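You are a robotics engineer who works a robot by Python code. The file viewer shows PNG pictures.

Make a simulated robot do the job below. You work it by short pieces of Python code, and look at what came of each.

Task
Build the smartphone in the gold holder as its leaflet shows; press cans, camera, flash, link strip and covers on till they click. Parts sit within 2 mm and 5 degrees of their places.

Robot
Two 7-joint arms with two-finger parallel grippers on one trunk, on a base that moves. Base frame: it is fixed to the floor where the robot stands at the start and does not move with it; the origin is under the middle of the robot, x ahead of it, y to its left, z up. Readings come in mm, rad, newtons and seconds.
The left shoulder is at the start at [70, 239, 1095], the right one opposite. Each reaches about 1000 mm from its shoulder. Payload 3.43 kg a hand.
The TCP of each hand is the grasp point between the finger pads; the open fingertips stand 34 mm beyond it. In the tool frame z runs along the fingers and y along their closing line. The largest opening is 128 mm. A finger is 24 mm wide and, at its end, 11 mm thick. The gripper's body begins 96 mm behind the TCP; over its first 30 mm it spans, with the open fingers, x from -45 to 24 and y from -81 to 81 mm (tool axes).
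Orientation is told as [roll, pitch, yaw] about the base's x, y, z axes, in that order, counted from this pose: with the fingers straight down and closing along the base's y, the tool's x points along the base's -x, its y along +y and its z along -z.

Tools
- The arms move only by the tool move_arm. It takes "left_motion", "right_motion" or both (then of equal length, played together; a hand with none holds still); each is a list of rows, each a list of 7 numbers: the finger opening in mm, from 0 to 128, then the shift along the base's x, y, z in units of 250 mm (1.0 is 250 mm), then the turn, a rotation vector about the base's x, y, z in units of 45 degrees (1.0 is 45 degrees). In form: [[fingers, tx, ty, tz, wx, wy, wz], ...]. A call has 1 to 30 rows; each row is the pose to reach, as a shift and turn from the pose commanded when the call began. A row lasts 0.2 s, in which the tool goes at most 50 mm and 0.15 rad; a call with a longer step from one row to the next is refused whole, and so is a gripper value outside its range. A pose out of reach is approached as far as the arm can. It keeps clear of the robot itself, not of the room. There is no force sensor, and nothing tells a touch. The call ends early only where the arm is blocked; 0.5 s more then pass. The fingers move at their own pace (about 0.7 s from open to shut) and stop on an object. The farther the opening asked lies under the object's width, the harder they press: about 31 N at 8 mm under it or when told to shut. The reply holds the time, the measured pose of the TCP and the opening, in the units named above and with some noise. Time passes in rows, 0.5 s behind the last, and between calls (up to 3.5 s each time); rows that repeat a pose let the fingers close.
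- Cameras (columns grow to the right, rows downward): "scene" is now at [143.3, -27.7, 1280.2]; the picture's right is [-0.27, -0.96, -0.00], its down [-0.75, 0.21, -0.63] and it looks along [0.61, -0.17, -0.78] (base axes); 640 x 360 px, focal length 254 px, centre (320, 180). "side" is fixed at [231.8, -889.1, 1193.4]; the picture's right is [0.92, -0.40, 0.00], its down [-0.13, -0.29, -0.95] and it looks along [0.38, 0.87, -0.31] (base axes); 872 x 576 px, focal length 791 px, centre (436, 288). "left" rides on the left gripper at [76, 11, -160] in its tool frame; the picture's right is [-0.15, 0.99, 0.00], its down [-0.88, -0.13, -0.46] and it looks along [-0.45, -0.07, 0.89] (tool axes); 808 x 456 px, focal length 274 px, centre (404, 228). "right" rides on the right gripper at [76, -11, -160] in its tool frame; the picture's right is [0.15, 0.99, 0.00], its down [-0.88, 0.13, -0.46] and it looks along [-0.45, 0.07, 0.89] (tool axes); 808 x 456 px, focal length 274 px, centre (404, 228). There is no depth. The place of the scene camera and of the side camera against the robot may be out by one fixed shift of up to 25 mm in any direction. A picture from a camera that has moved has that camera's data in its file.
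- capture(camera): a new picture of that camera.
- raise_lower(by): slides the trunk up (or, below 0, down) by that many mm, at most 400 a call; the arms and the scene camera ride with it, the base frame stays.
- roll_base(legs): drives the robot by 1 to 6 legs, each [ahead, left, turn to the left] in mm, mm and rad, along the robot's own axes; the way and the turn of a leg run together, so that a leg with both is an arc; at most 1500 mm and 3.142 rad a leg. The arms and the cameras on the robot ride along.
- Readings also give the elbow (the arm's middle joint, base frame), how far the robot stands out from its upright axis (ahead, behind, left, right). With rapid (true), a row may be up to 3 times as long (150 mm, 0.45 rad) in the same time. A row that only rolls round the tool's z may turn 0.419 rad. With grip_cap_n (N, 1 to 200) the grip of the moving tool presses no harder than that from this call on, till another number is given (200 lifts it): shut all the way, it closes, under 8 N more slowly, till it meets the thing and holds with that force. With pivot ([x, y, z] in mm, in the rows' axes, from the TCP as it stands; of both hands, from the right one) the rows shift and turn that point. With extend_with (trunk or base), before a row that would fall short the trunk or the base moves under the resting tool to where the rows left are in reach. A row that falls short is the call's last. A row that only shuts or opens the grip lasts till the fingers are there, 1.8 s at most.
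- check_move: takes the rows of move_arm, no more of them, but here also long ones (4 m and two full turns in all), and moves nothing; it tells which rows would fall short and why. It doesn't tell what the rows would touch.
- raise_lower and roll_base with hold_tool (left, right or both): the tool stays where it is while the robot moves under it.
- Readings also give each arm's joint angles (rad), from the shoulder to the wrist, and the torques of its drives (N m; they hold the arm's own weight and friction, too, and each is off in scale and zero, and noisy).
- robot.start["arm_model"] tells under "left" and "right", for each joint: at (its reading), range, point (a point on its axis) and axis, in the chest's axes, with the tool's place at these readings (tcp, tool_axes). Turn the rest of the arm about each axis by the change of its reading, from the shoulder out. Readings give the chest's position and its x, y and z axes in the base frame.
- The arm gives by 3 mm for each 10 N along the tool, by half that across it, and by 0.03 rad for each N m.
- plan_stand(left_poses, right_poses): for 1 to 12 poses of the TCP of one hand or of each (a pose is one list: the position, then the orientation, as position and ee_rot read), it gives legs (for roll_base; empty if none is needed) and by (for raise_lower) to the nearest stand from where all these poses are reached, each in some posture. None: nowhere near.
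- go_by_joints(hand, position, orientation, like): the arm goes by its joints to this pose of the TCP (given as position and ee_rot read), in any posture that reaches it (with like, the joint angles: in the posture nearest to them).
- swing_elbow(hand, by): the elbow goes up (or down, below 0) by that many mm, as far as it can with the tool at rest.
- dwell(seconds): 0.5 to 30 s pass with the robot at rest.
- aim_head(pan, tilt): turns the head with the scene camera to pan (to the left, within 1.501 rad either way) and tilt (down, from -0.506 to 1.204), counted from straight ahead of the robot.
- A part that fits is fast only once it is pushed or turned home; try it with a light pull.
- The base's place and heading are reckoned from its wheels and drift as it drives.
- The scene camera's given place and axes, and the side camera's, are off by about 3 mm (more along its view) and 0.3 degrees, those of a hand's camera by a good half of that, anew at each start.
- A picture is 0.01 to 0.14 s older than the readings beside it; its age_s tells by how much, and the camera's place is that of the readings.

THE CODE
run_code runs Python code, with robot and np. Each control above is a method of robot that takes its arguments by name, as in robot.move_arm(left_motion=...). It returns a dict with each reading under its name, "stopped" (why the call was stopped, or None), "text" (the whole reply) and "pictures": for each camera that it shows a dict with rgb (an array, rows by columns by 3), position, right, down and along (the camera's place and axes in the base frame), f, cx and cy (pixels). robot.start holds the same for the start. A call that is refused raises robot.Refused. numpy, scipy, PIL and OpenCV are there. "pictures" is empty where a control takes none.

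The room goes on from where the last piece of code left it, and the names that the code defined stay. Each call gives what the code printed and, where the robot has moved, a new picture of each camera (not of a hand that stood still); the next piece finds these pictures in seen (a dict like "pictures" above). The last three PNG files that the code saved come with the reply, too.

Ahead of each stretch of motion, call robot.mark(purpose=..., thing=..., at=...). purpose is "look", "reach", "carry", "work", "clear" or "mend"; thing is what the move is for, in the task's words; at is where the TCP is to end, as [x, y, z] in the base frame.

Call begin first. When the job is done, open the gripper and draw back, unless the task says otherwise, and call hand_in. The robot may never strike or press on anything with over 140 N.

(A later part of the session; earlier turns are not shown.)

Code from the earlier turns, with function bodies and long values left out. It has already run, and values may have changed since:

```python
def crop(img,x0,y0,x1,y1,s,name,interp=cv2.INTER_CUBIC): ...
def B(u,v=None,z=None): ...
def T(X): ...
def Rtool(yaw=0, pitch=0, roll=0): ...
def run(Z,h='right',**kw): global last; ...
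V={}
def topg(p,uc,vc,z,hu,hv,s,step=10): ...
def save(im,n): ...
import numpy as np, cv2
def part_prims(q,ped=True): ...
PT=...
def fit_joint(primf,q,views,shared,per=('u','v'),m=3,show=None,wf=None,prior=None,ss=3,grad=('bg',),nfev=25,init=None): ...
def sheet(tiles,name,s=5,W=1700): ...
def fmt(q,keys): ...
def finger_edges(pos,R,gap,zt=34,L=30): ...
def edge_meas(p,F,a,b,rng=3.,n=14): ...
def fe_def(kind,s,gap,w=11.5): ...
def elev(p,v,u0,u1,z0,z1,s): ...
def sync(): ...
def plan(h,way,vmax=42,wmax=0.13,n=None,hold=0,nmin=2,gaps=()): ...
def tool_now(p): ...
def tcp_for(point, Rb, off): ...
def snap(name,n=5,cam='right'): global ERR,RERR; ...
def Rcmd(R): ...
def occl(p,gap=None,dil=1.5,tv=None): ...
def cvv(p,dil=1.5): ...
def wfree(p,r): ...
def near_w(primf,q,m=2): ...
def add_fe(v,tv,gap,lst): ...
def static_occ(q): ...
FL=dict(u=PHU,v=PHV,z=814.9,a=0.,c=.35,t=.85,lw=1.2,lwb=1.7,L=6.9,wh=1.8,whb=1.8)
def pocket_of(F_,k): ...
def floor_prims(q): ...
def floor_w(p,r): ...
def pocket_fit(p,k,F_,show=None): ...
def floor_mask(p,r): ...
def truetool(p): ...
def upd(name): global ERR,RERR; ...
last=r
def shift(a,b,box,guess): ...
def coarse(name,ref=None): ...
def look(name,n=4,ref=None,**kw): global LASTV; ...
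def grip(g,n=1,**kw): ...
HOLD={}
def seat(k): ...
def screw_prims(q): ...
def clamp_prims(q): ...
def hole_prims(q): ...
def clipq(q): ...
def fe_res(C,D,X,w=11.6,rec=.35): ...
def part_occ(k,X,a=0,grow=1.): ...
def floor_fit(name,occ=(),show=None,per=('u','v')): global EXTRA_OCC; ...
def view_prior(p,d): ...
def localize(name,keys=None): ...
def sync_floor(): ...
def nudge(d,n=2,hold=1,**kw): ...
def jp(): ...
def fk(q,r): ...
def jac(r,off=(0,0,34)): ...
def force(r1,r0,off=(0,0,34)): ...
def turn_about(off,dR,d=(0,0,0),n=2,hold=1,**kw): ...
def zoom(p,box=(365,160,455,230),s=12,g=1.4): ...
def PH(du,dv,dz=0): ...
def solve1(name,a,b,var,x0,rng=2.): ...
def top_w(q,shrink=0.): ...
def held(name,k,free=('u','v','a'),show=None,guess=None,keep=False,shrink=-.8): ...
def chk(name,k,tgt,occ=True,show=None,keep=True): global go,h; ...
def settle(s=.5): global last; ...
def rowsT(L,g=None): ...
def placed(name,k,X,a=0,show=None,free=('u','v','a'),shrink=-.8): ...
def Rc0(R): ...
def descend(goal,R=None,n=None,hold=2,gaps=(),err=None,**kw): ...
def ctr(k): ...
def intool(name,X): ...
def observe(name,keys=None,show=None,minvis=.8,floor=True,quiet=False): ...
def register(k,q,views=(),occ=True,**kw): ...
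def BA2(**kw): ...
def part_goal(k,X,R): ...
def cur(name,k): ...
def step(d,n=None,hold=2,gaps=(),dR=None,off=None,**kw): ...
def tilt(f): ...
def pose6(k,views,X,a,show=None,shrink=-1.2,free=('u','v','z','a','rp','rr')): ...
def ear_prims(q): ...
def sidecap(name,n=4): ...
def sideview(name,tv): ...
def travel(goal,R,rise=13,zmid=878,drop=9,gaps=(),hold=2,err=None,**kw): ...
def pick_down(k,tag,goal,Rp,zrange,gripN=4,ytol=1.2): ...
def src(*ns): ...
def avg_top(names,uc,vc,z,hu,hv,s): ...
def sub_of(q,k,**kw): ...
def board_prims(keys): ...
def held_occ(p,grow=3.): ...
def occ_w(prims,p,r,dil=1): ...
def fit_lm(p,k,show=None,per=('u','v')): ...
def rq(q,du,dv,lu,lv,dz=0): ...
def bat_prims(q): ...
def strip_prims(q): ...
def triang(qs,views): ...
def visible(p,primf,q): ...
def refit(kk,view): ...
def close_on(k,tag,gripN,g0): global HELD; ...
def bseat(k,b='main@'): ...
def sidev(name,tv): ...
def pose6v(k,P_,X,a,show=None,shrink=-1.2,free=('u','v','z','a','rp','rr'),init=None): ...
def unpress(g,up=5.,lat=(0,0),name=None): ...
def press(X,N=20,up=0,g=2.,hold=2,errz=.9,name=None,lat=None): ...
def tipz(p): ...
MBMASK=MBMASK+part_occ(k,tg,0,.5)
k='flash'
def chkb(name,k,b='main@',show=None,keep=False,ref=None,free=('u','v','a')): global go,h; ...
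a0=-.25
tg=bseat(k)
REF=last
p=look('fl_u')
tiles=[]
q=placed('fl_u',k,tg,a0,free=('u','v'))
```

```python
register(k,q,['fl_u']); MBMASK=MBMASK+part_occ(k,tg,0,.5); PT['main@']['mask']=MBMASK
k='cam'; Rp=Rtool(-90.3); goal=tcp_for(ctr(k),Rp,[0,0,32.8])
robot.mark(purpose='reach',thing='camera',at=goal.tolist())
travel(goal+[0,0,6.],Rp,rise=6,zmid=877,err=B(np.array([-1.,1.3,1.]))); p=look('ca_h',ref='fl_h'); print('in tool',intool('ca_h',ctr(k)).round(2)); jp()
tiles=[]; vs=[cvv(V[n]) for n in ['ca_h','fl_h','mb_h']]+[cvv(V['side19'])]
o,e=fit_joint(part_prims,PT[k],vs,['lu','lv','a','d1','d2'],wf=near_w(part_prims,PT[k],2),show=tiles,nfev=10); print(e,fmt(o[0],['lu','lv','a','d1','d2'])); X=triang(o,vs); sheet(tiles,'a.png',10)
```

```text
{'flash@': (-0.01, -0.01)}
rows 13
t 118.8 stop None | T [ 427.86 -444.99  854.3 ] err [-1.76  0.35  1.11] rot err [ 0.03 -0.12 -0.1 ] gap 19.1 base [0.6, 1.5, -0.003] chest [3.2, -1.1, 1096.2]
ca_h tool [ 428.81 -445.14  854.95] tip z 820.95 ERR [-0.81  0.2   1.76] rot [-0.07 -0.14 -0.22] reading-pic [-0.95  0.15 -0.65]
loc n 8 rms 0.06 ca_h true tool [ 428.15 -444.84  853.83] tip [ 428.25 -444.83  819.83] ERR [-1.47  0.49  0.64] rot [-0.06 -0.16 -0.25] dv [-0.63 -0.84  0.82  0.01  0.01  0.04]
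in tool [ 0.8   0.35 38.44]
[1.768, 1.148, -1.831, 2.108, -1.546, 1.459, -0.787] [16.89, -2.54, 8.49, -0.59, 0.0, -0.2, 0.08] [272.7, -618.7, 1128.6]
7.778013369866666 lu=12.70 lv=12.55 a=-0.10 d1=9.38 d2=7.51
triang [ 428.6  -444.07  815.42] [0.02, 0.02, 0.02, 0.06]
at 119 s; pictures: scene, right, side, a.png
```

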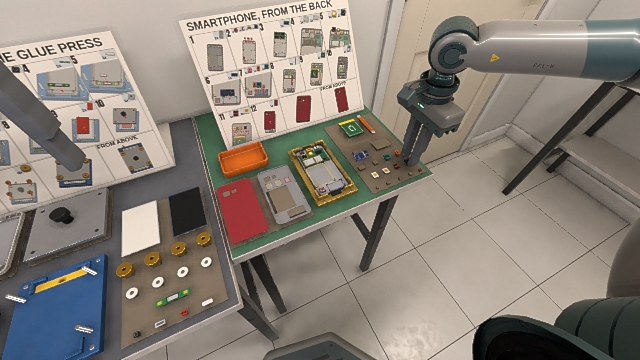

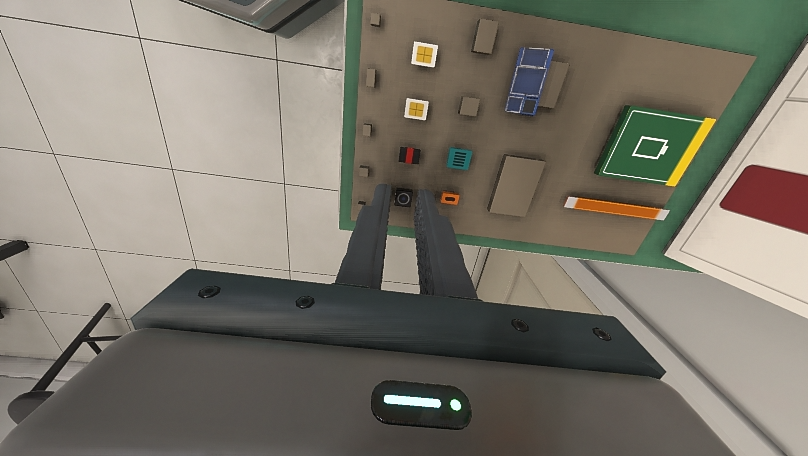

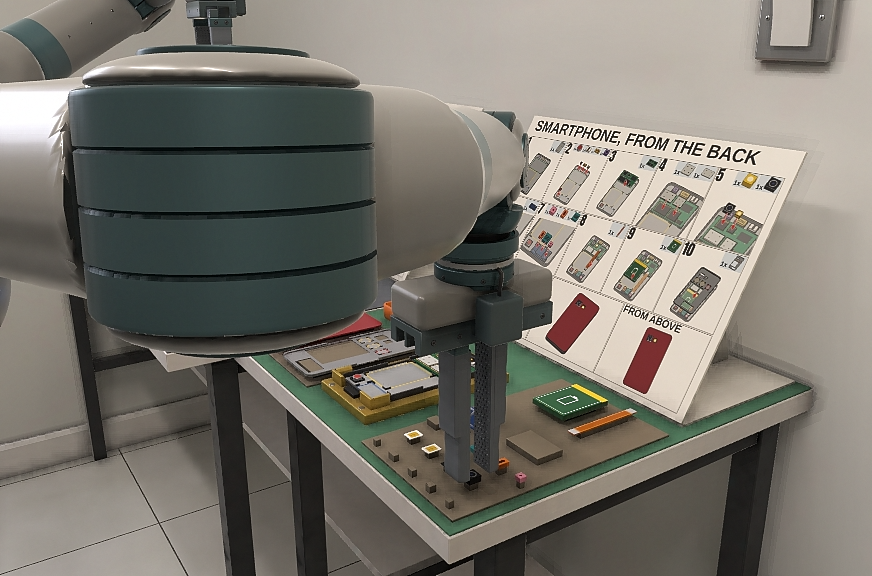

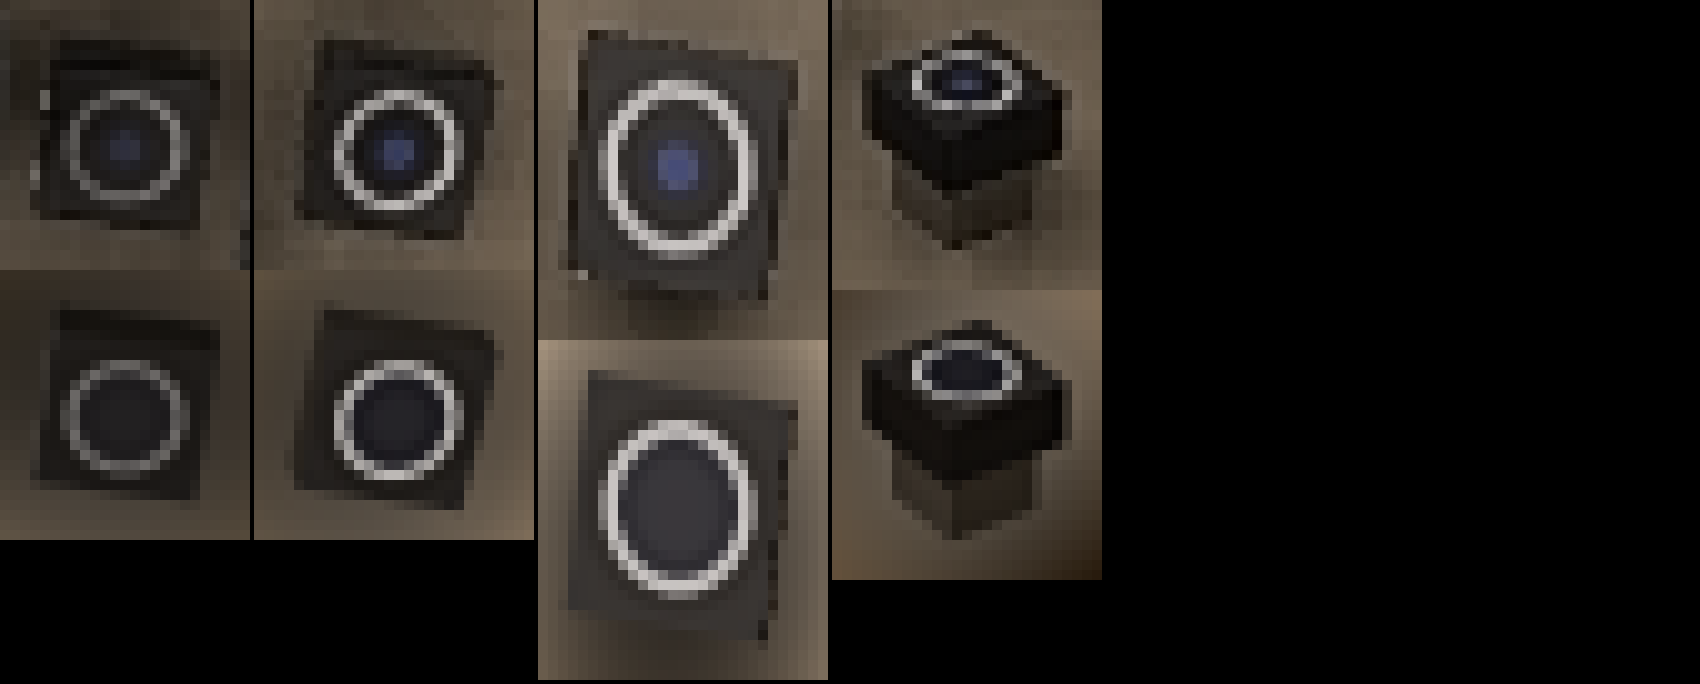

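```python
PT[k].update(lu=12.8,lv=12.8,a=-.2,d1=9.38,d2=7.51,h=6.)
goal=tcp_for(ctr(k),Rp,[0,0,32.8]); tiles=[]
p=pick_down(k,'ca',goal,Rp,(31.8,33.9),gripN=4,ytol=1.5)
if tiles: HOLD[k]['da']=90.; held('ca_g',k,free=('u','v'),show=tiles); sheet(tiles+[zoom(p,(370,175,440,225),1,2.2)],'a.png',12)
```

```text
step [ 0.47  0.81 -5.64]
t 120.0 stop None | T [ 428.16 -444.43  848.3 ] err [-1.93  0.1   0.75] rot err [0.17 0.18 0.05] gap 19.1 base [0.6, 1.5, -0.003] chest [3.2, -1.1, 1096.2]
ca_d tool [ 428.52 -443.89  848.17] tip z 814.17 ERR [-1.58  0.64  0.62] rot [0.16 0.19 0.05] reading-pic [-0.35 -0.55  0.13]
loc n 8 rms 0.04 ca_d true tool [ 428.64 -443.68  848.14] tip [ 428.44 -443.55  814.14] ERR [-1.46  0.85  0.59] rot [0.17 0.16 0.01] dv [ 0.13 -0.19 -0.05 -0.    0.    0.06]
in tool [-0.49  0.17 32.74]
t 120.7 stop None | T [ 427.74 -444.56  848.2 ] err [-2.36 -0.03  0.65] rot err [-0.06  0.06 -0.01] gap 12.5 base [0.6, 1.5, -0.003] chest [3.2, -1.2, 1096.2]
[1.756, 1.145, -1.833, 2.105, -1.552, 1.452, -0.796] [16.77, -2.4, 8.53, -0.3, -0.05, -0.27, 0.09] [273.4, -617.4, 1125.1]
ca_g tool [ 429.25 -443.73  847.88] tip z 813.88 ERR [-0.85  0.8   0.33] rot [ 0.04 -0.07  0.06] reading-pic [-1.51 -0.83  0.32]
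loc n 7 rms 0.05 ca_g true tool [ 428.26 -443.73  848.01] tip [ 428.2  -443.68  814.01] ERR [-1.83  0.81  0.46] rot [ 0.02 -0.06 -0.  ] dv [-0.86 -0.13 -0.17 -0.02 -0.04  0.05]
in tool [-0.36  0.42 32.62]
held cam tool off [-0.61  0.06 32.61] da 97.63 rms 3.9 at [ 428.26 -444.29  815.39] yaw 7.58
held cam tool off [-0.62  0.06 32.61] da 90.00 rms 3.7 at [ 428.26 -444.3   815.39] yaw -0.05
at 121 s; pictures: scene, right, side, a.png
```

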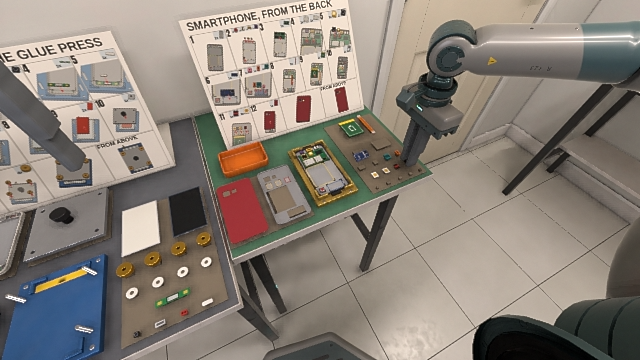

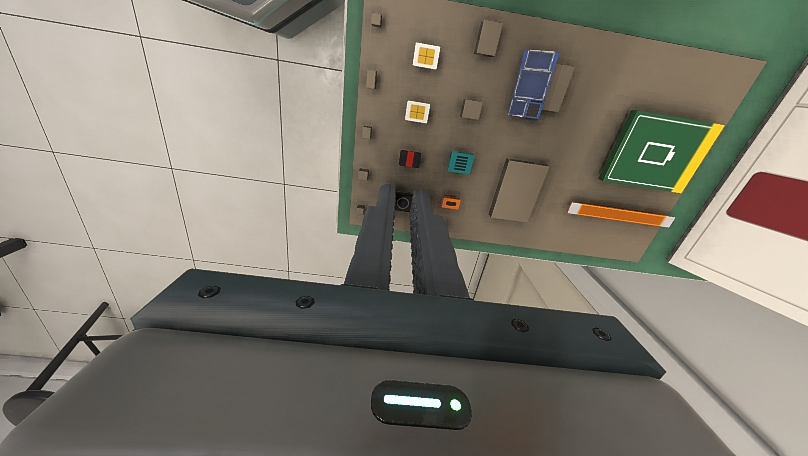

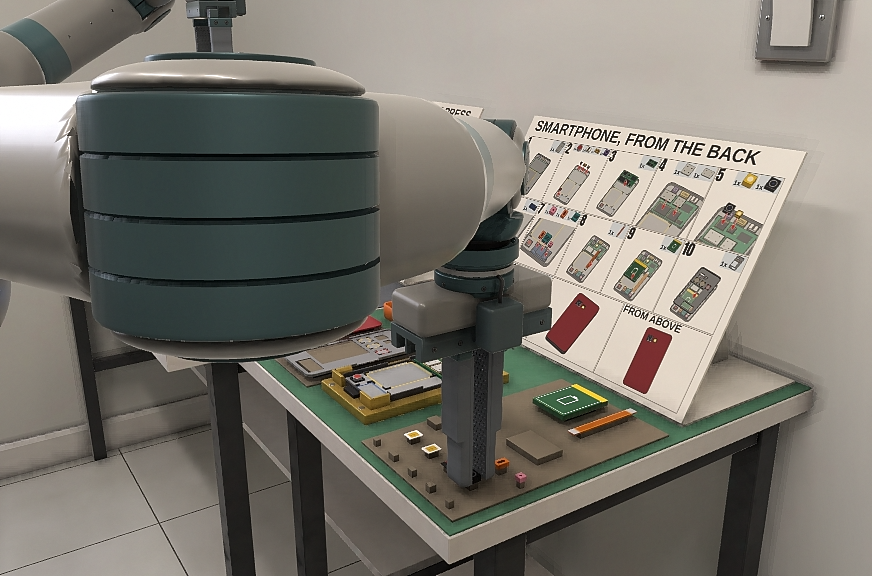

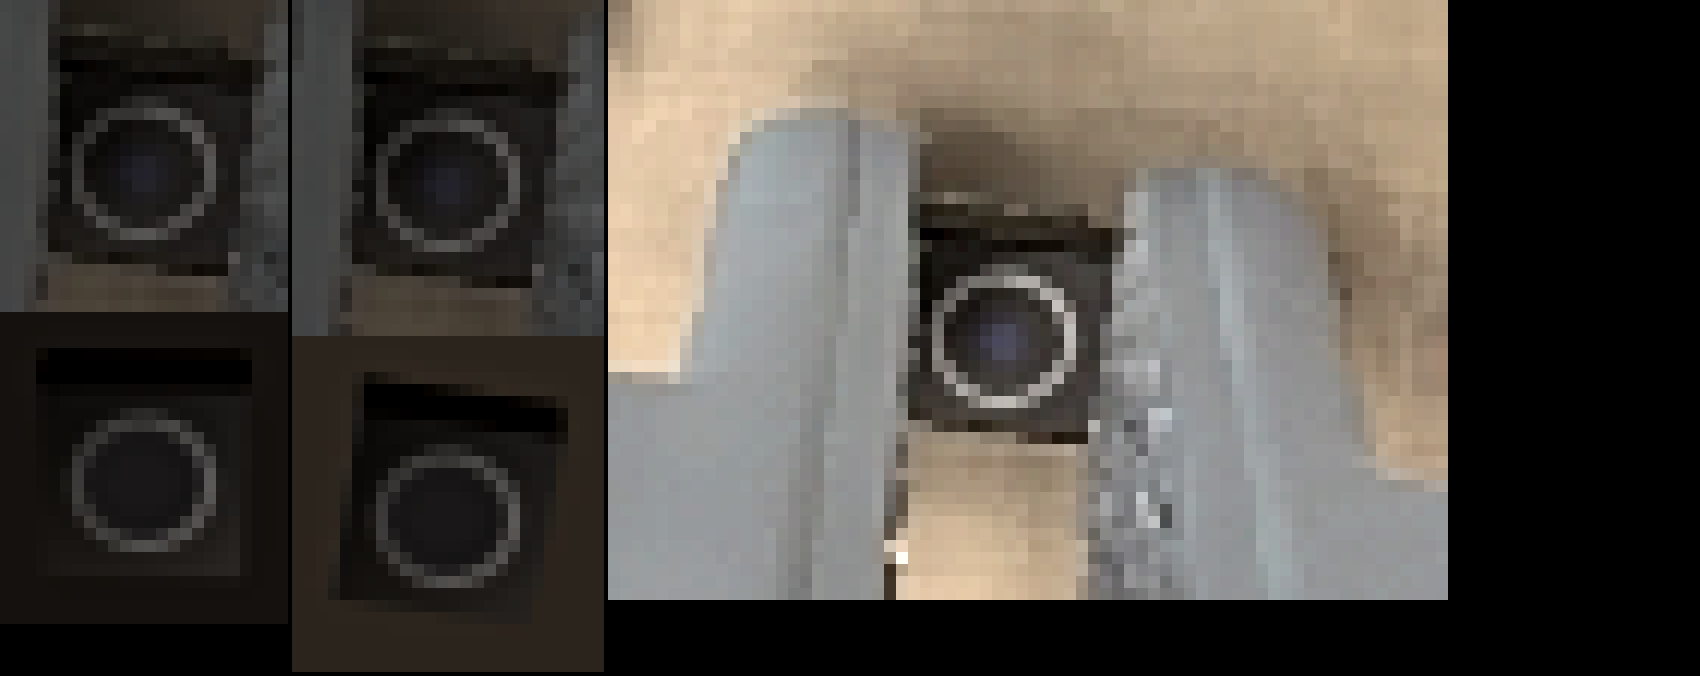

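```python
tg=bseat(k); Rp=Rtool(a0-90); goal=part_goal(k,tg,Rp); print(tg,T(goal))
robot.mark(purpose='carry',thing='camera',at=goal.tolist())
travel(goal+[0,0,5.],Rp,rise=12,zmid=882,drop=11,err=B(np.array([-.6,1.6,.7]))); tiles=[]; p=chkb('ca_p1',k,show=tiles,ref='fl_u',free=('u','v')); jp(); REF=last; sheet(tiles,'a.png',8)
```

```text
[ 551.70868722 -218.87014436  822.28700164] [ 551.65325991 -218.25014038  854.90180341]
rows 14
t 123.8 stop None | T [ 550.64 -219.03  859.8 ] err [-1.61  0.82  0.6 ] rot err [-0.08  0.23  0.19] gap 12.6 base [0.6, 1.5, -0.003] chest [4.9, 1.3, 1094.7]
ca_p1 tool [ 551.52 -218.59  860.27] tip z 826.27 ERR [-0.73  1.26  1.07] rot [0.03 0.08 0.19] reading-pic [-0.88 -0.44 -0.47]
loc n 5 rms 0.05 ca_p1 true tool [ 551.11 -217.96  860.12] tip [ 551.04 -217.88  826.12] ERR [-1.15  1.89  0.92] rot [0.05 0.12 0.23] dv [-0.26 -0.6  -0.17  0.03 -0.02 -0.04]
held cam tool off [-0.64  0.09 32.61] da 90.00 rms 2.8 at [ 551.13 -218.52  827.5 ] yaw -0.03
board offset [ 0.19 -0.03  0.  ] to go [ 0.76 -0.38 -5.22] dyaw -0.22 tip-floor 12.73
[1.731, 0.536, -1.785, 1.841, -1.471, 1.405, -0.461] [24.87, 0.08, 8.54, -1.64, 0.08, -0.26, 0.02] [450.7, -432.8, 1150.0]
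at 124 s; pictures: scene, right, side, a.png
```

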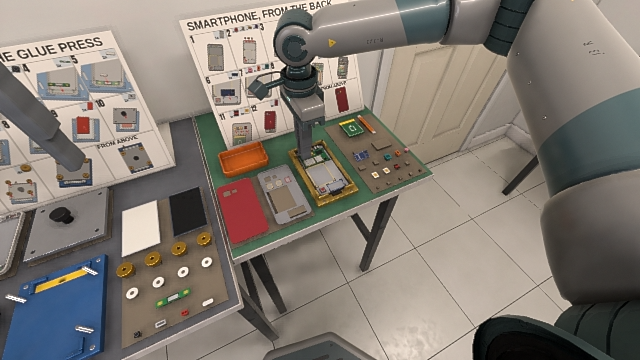

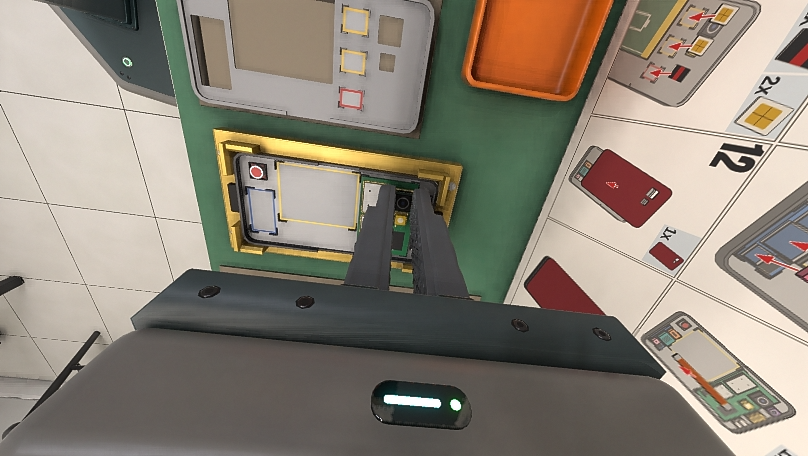

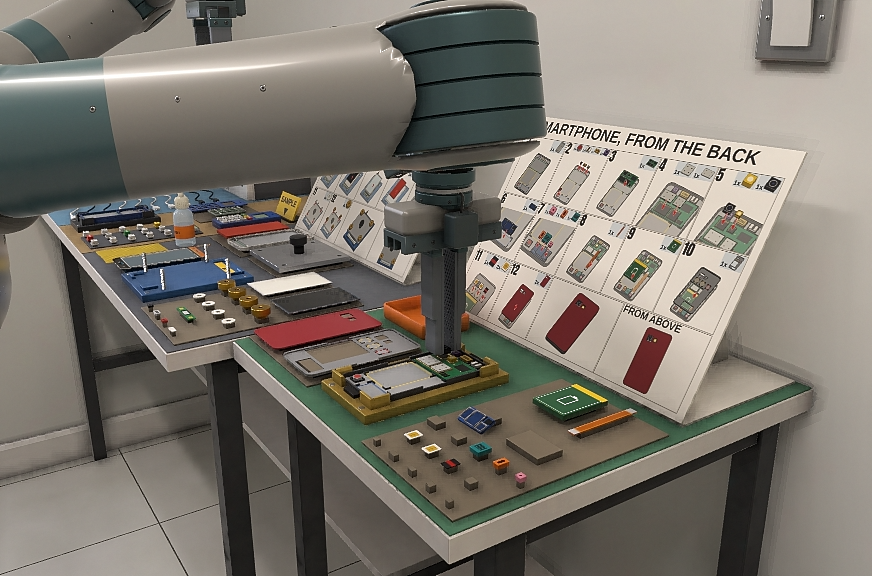

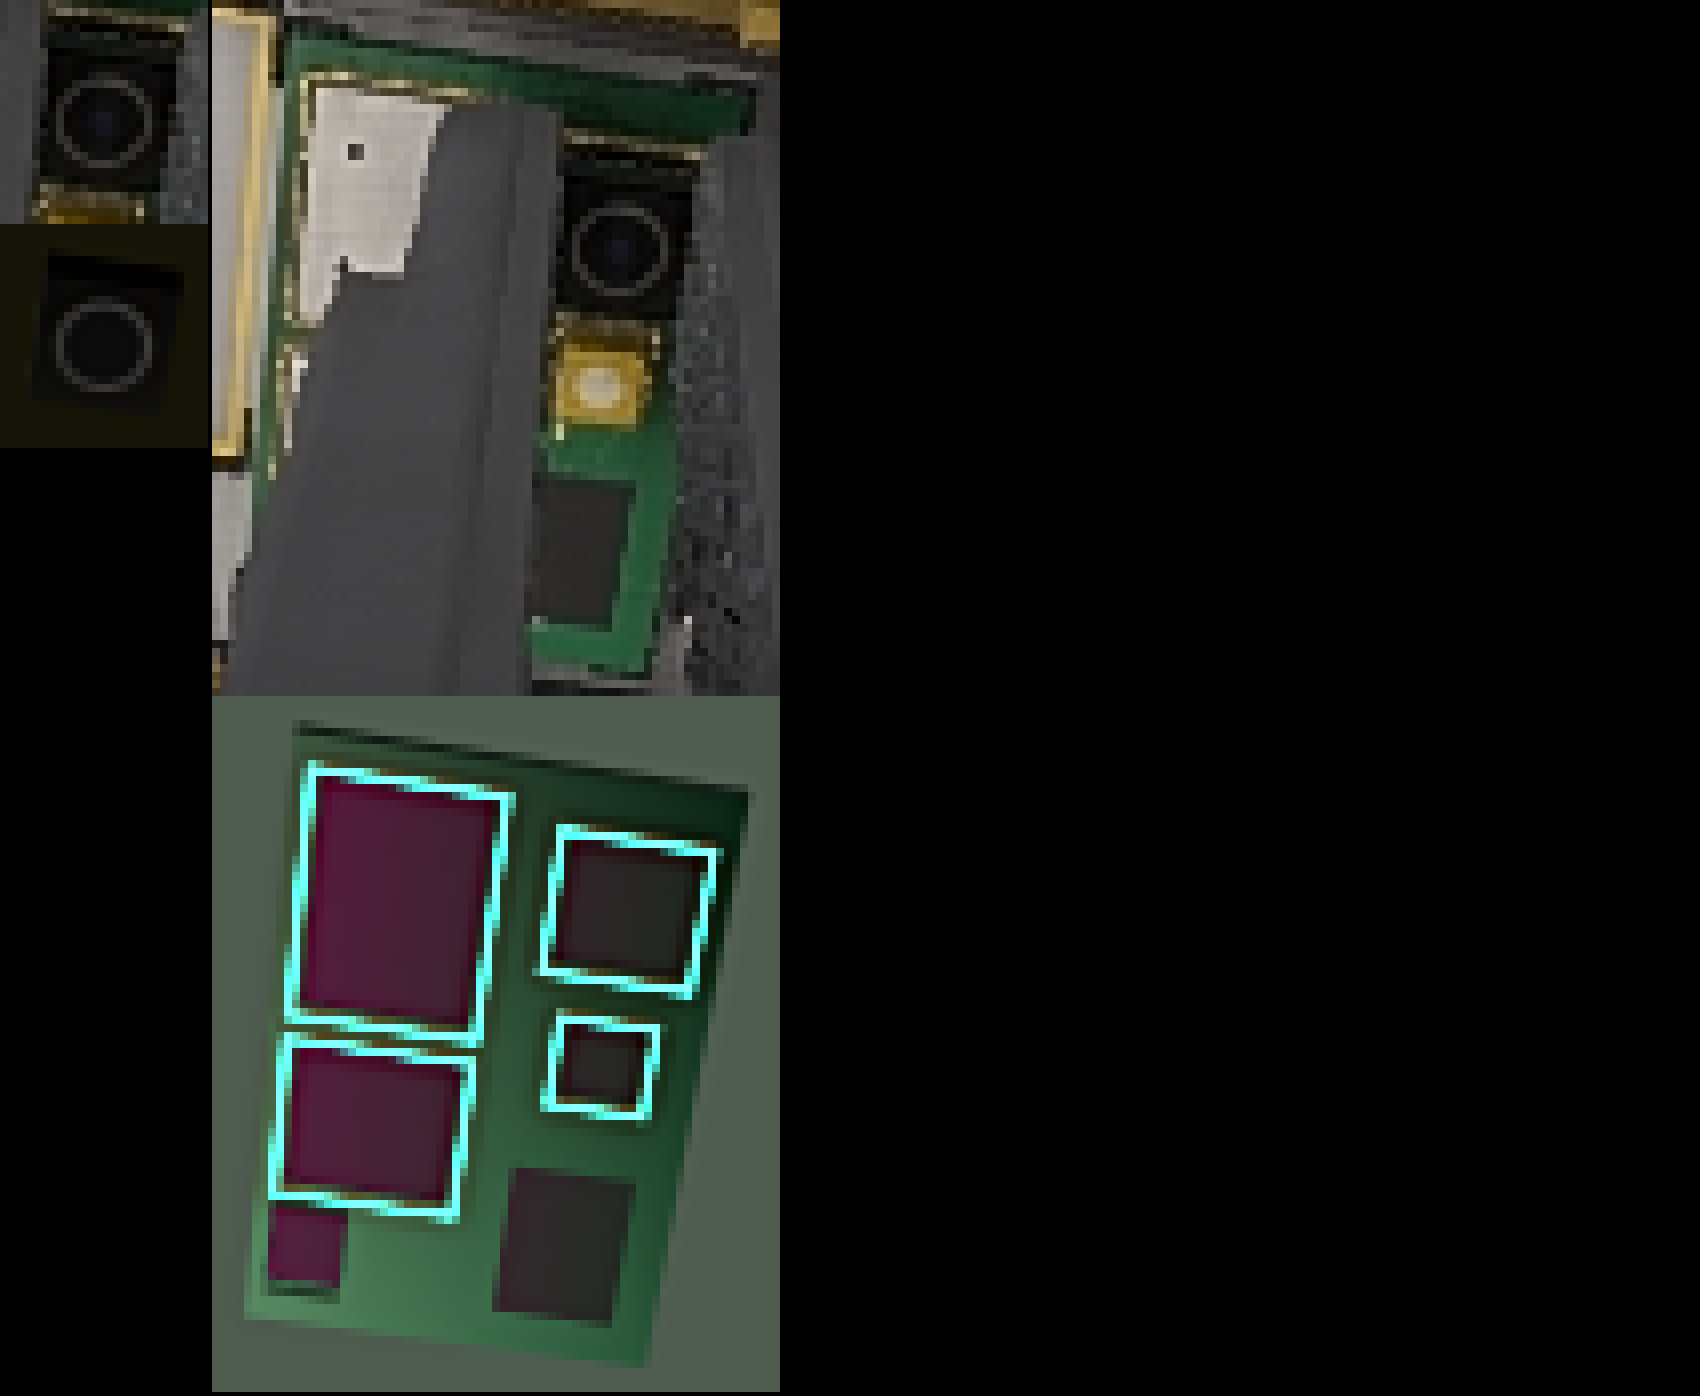

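```python
q_=placed('ca_p1','flash',ctr('flash@'),a0,free=('u','v'))
step([0.7,-0.05,-3.6],n=2); p=chkb('ca_p2',k,keep=True,free=('u','v')); print(force(last,REF)[0].round(1)); q_=placed('ca_p2','flash',ctr('flash@'),a0,free=('u','v'))
```

```text
placed flash off seat [-0.08 -0.17  0.  ] yaw 0.00 rms 4.2
step [ 0.7  -0.05 -3.6 ]
t 124.6 stop None | T [ 551.55 -218.48  855.8 ] err [-1.4   1.42  0.2 ] rot err [-0.08  0.23  0.19] gap 12.6 base [0.6, 1.5, -0.003] chest [4.9, 1.3, 1094.7]
ca_p2 tool [ 551.67 -218.47  855.66] tip z 821.66 ERR [-1.29  1.43  0.06] rot [-0.03  0.06  0.22] reading-pic [-0.12 -0.01  0.14]
loc n 5 rms 0.07 ca_p2 true tool [ 551.74 -217.98  856.18] tip [ 551.68 -217.95  822.18] ERR [-1.22  1.92  0.58] rot [-0.03  0.1   0.22] dv [ 0.25 -0.15 -0.67  0.01 -0.04 -0.02]
held cam tool off [-0.64  0.09 32.61] da 90.00 rms 2.7 at [ 551.77 -218.59  823.56] yaw -0.03
board offset [0.12 0.05 0.  ] to go [ 0.06 -0.23 -1.28] dyaw -0.22 tip-floor 8.79
[ 0.6  0.3 -0.1]
placed flash off seat [-0.09 -0.12  0.  ] yaw 0.00 rms 4.1
at 125 s; pictures: scene, right, side
```

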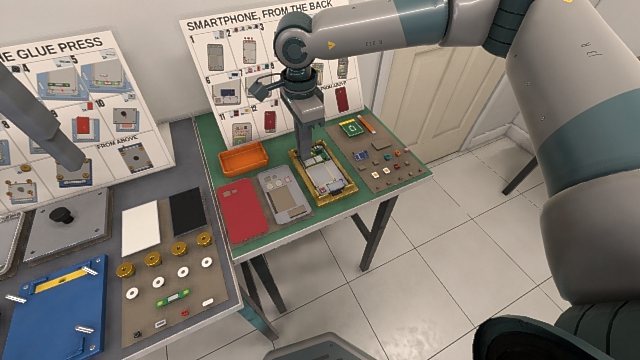

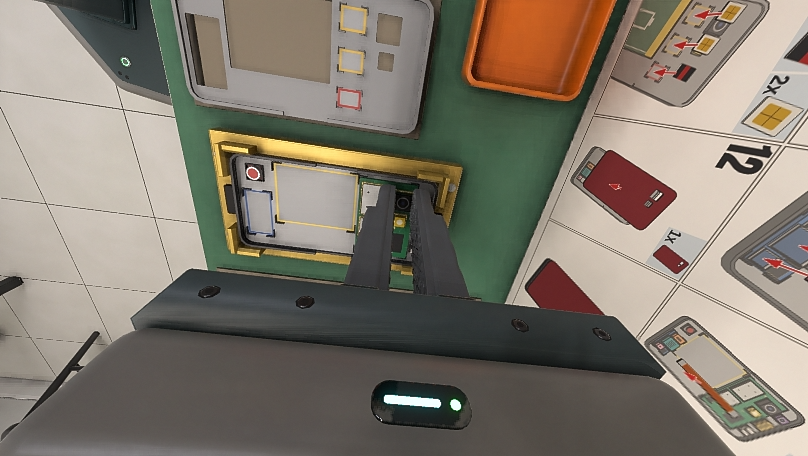

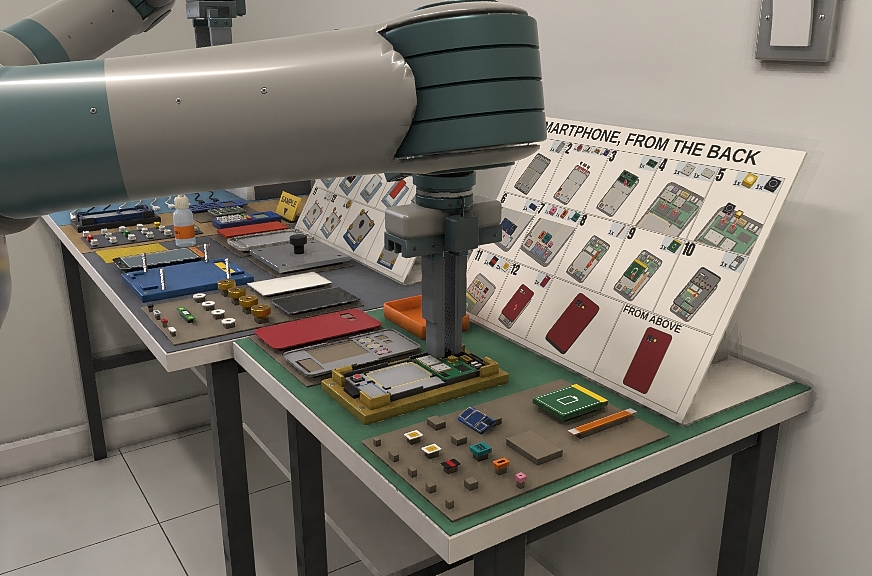

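```python
robot.mark(purpose='clear',thing='camera',at=B(np.array([551.7,-218.,861.])).tolist())
run(rowsT([[0,0,0],[0,0,0],[0,0,3.],[0,0,5.]],17.5)); HELD=None; PT['main@']['mask']=MBMASK+part_occ(k,tg+[0,0,1],0,1.5)
p=look('ca_r'); tiles=[]; print('tip %.2f'%tipz(p)); q=placed('ca_r',k,tg+[0,0,1.25],a0,free=('u','v'),show=tiles)
sheet(tiles+[zoom(p,(370,165,440,235),1,2.)],'a.png',10)
```

```text
t 126.7 stop None | T [ 551.48 -218.87  861.6 ] err [-1.47  1.03  1.  ] rot err [-0.31  0.   -0.27] gap 19.1 base [0.6, 1.5, -0.003] chest [4.9, 1.3, 1094.7]
ca_r tool [ 552.26 -217.43  861.45] tip z 827.45 ERR [-0.7   2.47  0.85] rot [-0.23 -0.1  -0.27] reading-pic [-0.78 -1.45  0.15]
loc n 7 rms 0.09 ca_r true tool [ 552.1  -218.75  861.82] tip [ 552.14 -218.89  827.82] ERR [-0.85  1.15  1.22] rot [-0.32 -0.06 -0.25] dv [-0.22  1.06  0.26 -0.08 -0.04 -0.04]
tip 14.44
placed cam off seat [0.06 0.35 0.  ] yaw 0.00 rms 4.1
at 127 s; pictures: scene, right, side, a.png
```

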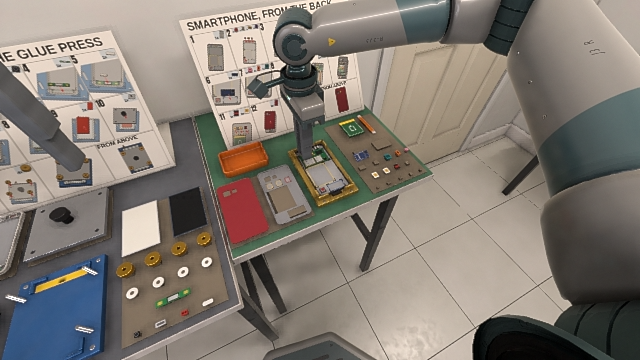

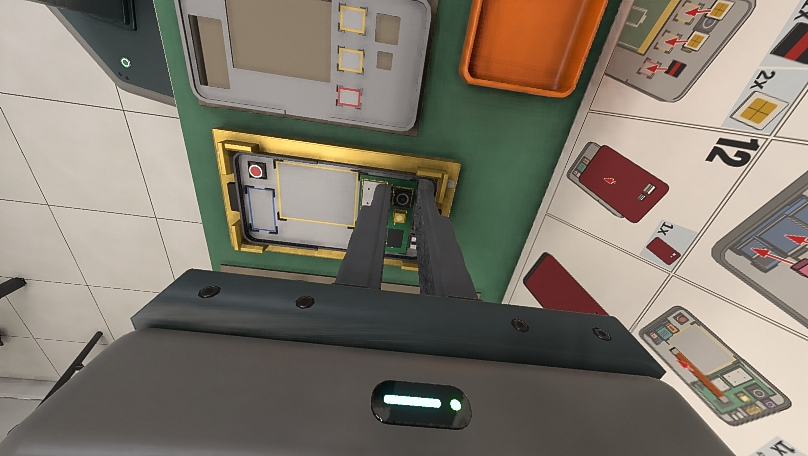

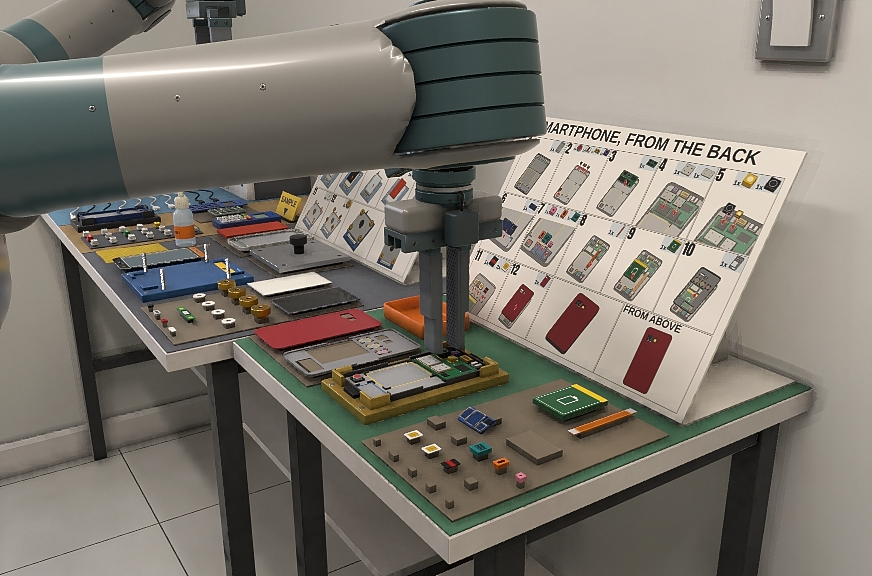

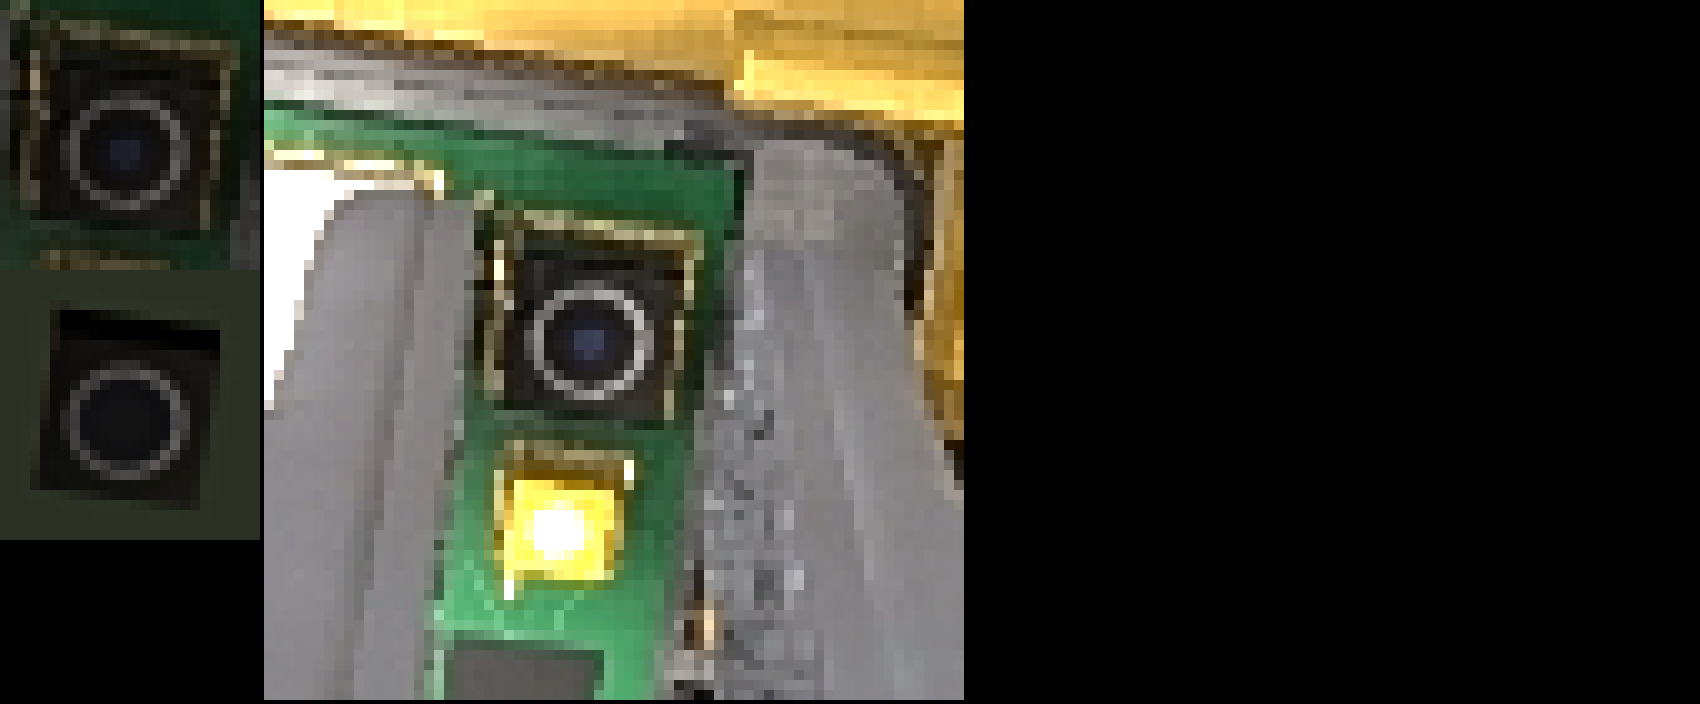

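```python
press(tg+[0,0,0],N=21,hold=1,name='camera'); print('force',force(last,REF)[0].round(1))
p=look('ca_pr'); print('tip34-floor %.2f'%tipz(p),'seated top',tg[2]-FL['z'])
```

```text
press rows 7 dz -10.5
t 128.5 stop None | T [ 551.56 -219.6   857.2 ] err [-0.97  0.28  7.11] rot err [-0.14 -0.17 -0.21] gap 0.0 base [0.6, 1.5, -0.003] chest [2.7, 0.9, 1094.6]
force [  0.1   1.  -11.2]
ca_pr tool [ 551.84 -217.89  857.19] tip z 823.19 ERR [-0.68  1.99  7.11] rot [-0.22 -0.34 -0.19] reading-pic [-0.28 -1.71  0.01]
loc n 5 rms 0.07 ca_pr true tool [ 551.51 -218.55  857.  ] tip [ 551.7  -218.64  823.  ] ERR [-1.01  1.33  6.91] rot [-0.23 -0.31 -0.26] dv [-0.22  0.45  0.45  0.   -0.07  0.04]
tip34-floor 9.61 seated top 8.90057248631183
at 129 s; pictures: scene, right, side
```

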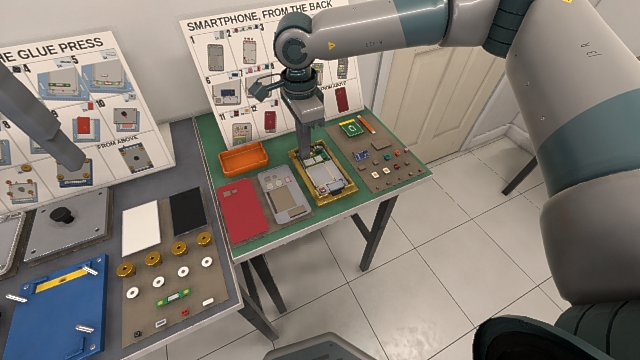

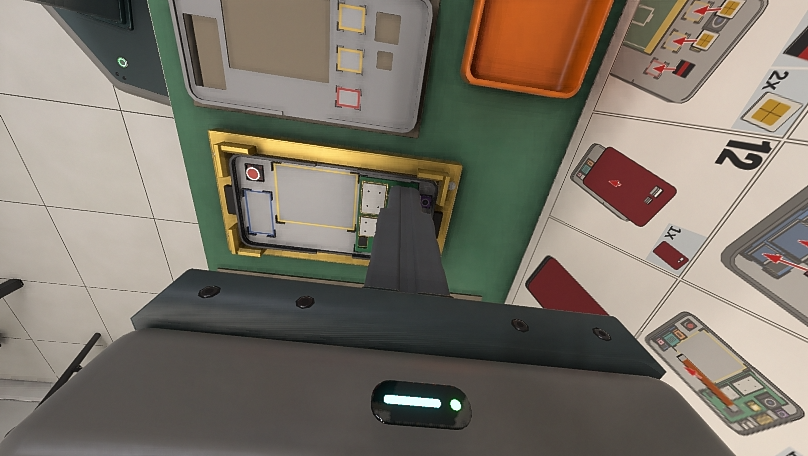

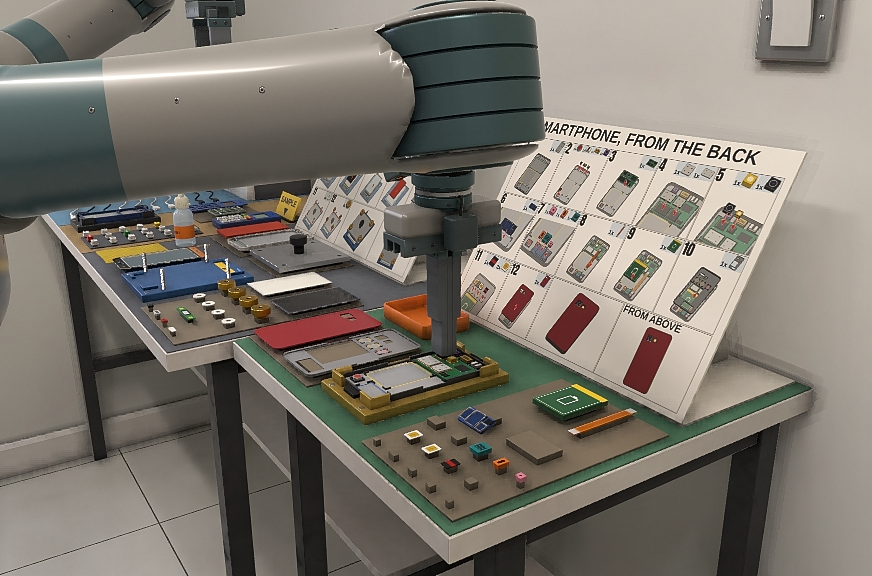

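```python
unpress(20,up=9,name='camera'); p=look('ca_u'); sidecap('side20'); tiles=[]
q6=pose6v(k,[cvv(V['ca_u'],dil=0),sidev('side20','ca_u')],tg,a0,show=tiles,init=dict(z=tg[2]+.5),shrink=-.5,free=('u','v','z')); q=placed('ca_u',k,tg,a0,free=('u','v'))
sheet(tiles+[zoom(p,(370,165,440,235),1,1.5)],'a.png',10)
ims=[topg(cvv(V[n]),503,-355,809.,22,28,14) for n in ['mb_h','fl_h','mb_p2','c1_h','ea_h','fc_h']]
save(np.vstack([np.hstack(ims[i:i+2]) for i in(0,2,4)]),'b.png'); crop(V['side20']['rgb'],450,398,510,442,24,'c.png')
```

```text
t 130.6 stop None | T [ 550.11 -219.14  865.  ] err [-2.41  0.74 -0.7 ] rot err [-0.37  0.23 -0.21] gap 19.6 base [0.6, 1.5, -0.003] chest [4.6, 1.0, 1094.1]
ca_u tool [ 551.66 -217.94  866.22] tip z 832.22 ERR [-0.86  1.94  0.52] rot [-0.29 -0.02 -0.29] reading-pic [-1.55 -1.21 -1.22]
loc n 8 rms 0.08 ca_u true tool [ 550.93 -218.77  866.37] tip [ 550.86 -218.95  832.38] ERR [-1.59  1.11  0.67] rot [-0.38  0.12 -0.25] dv [-0.45  0.51  0.19 -0.07 -0.12 -0.11]
cam off [ 0.06  0.03 -0.12] yaw 0.0 pitch 0.0 roll 0.0 rms 3.69
placed cam off seat [0.05 0.08 0.  ] yaw 0.00 rms 4.2
at 131 s; pictures: scene, right, side, a.png, b.png, c.png
```

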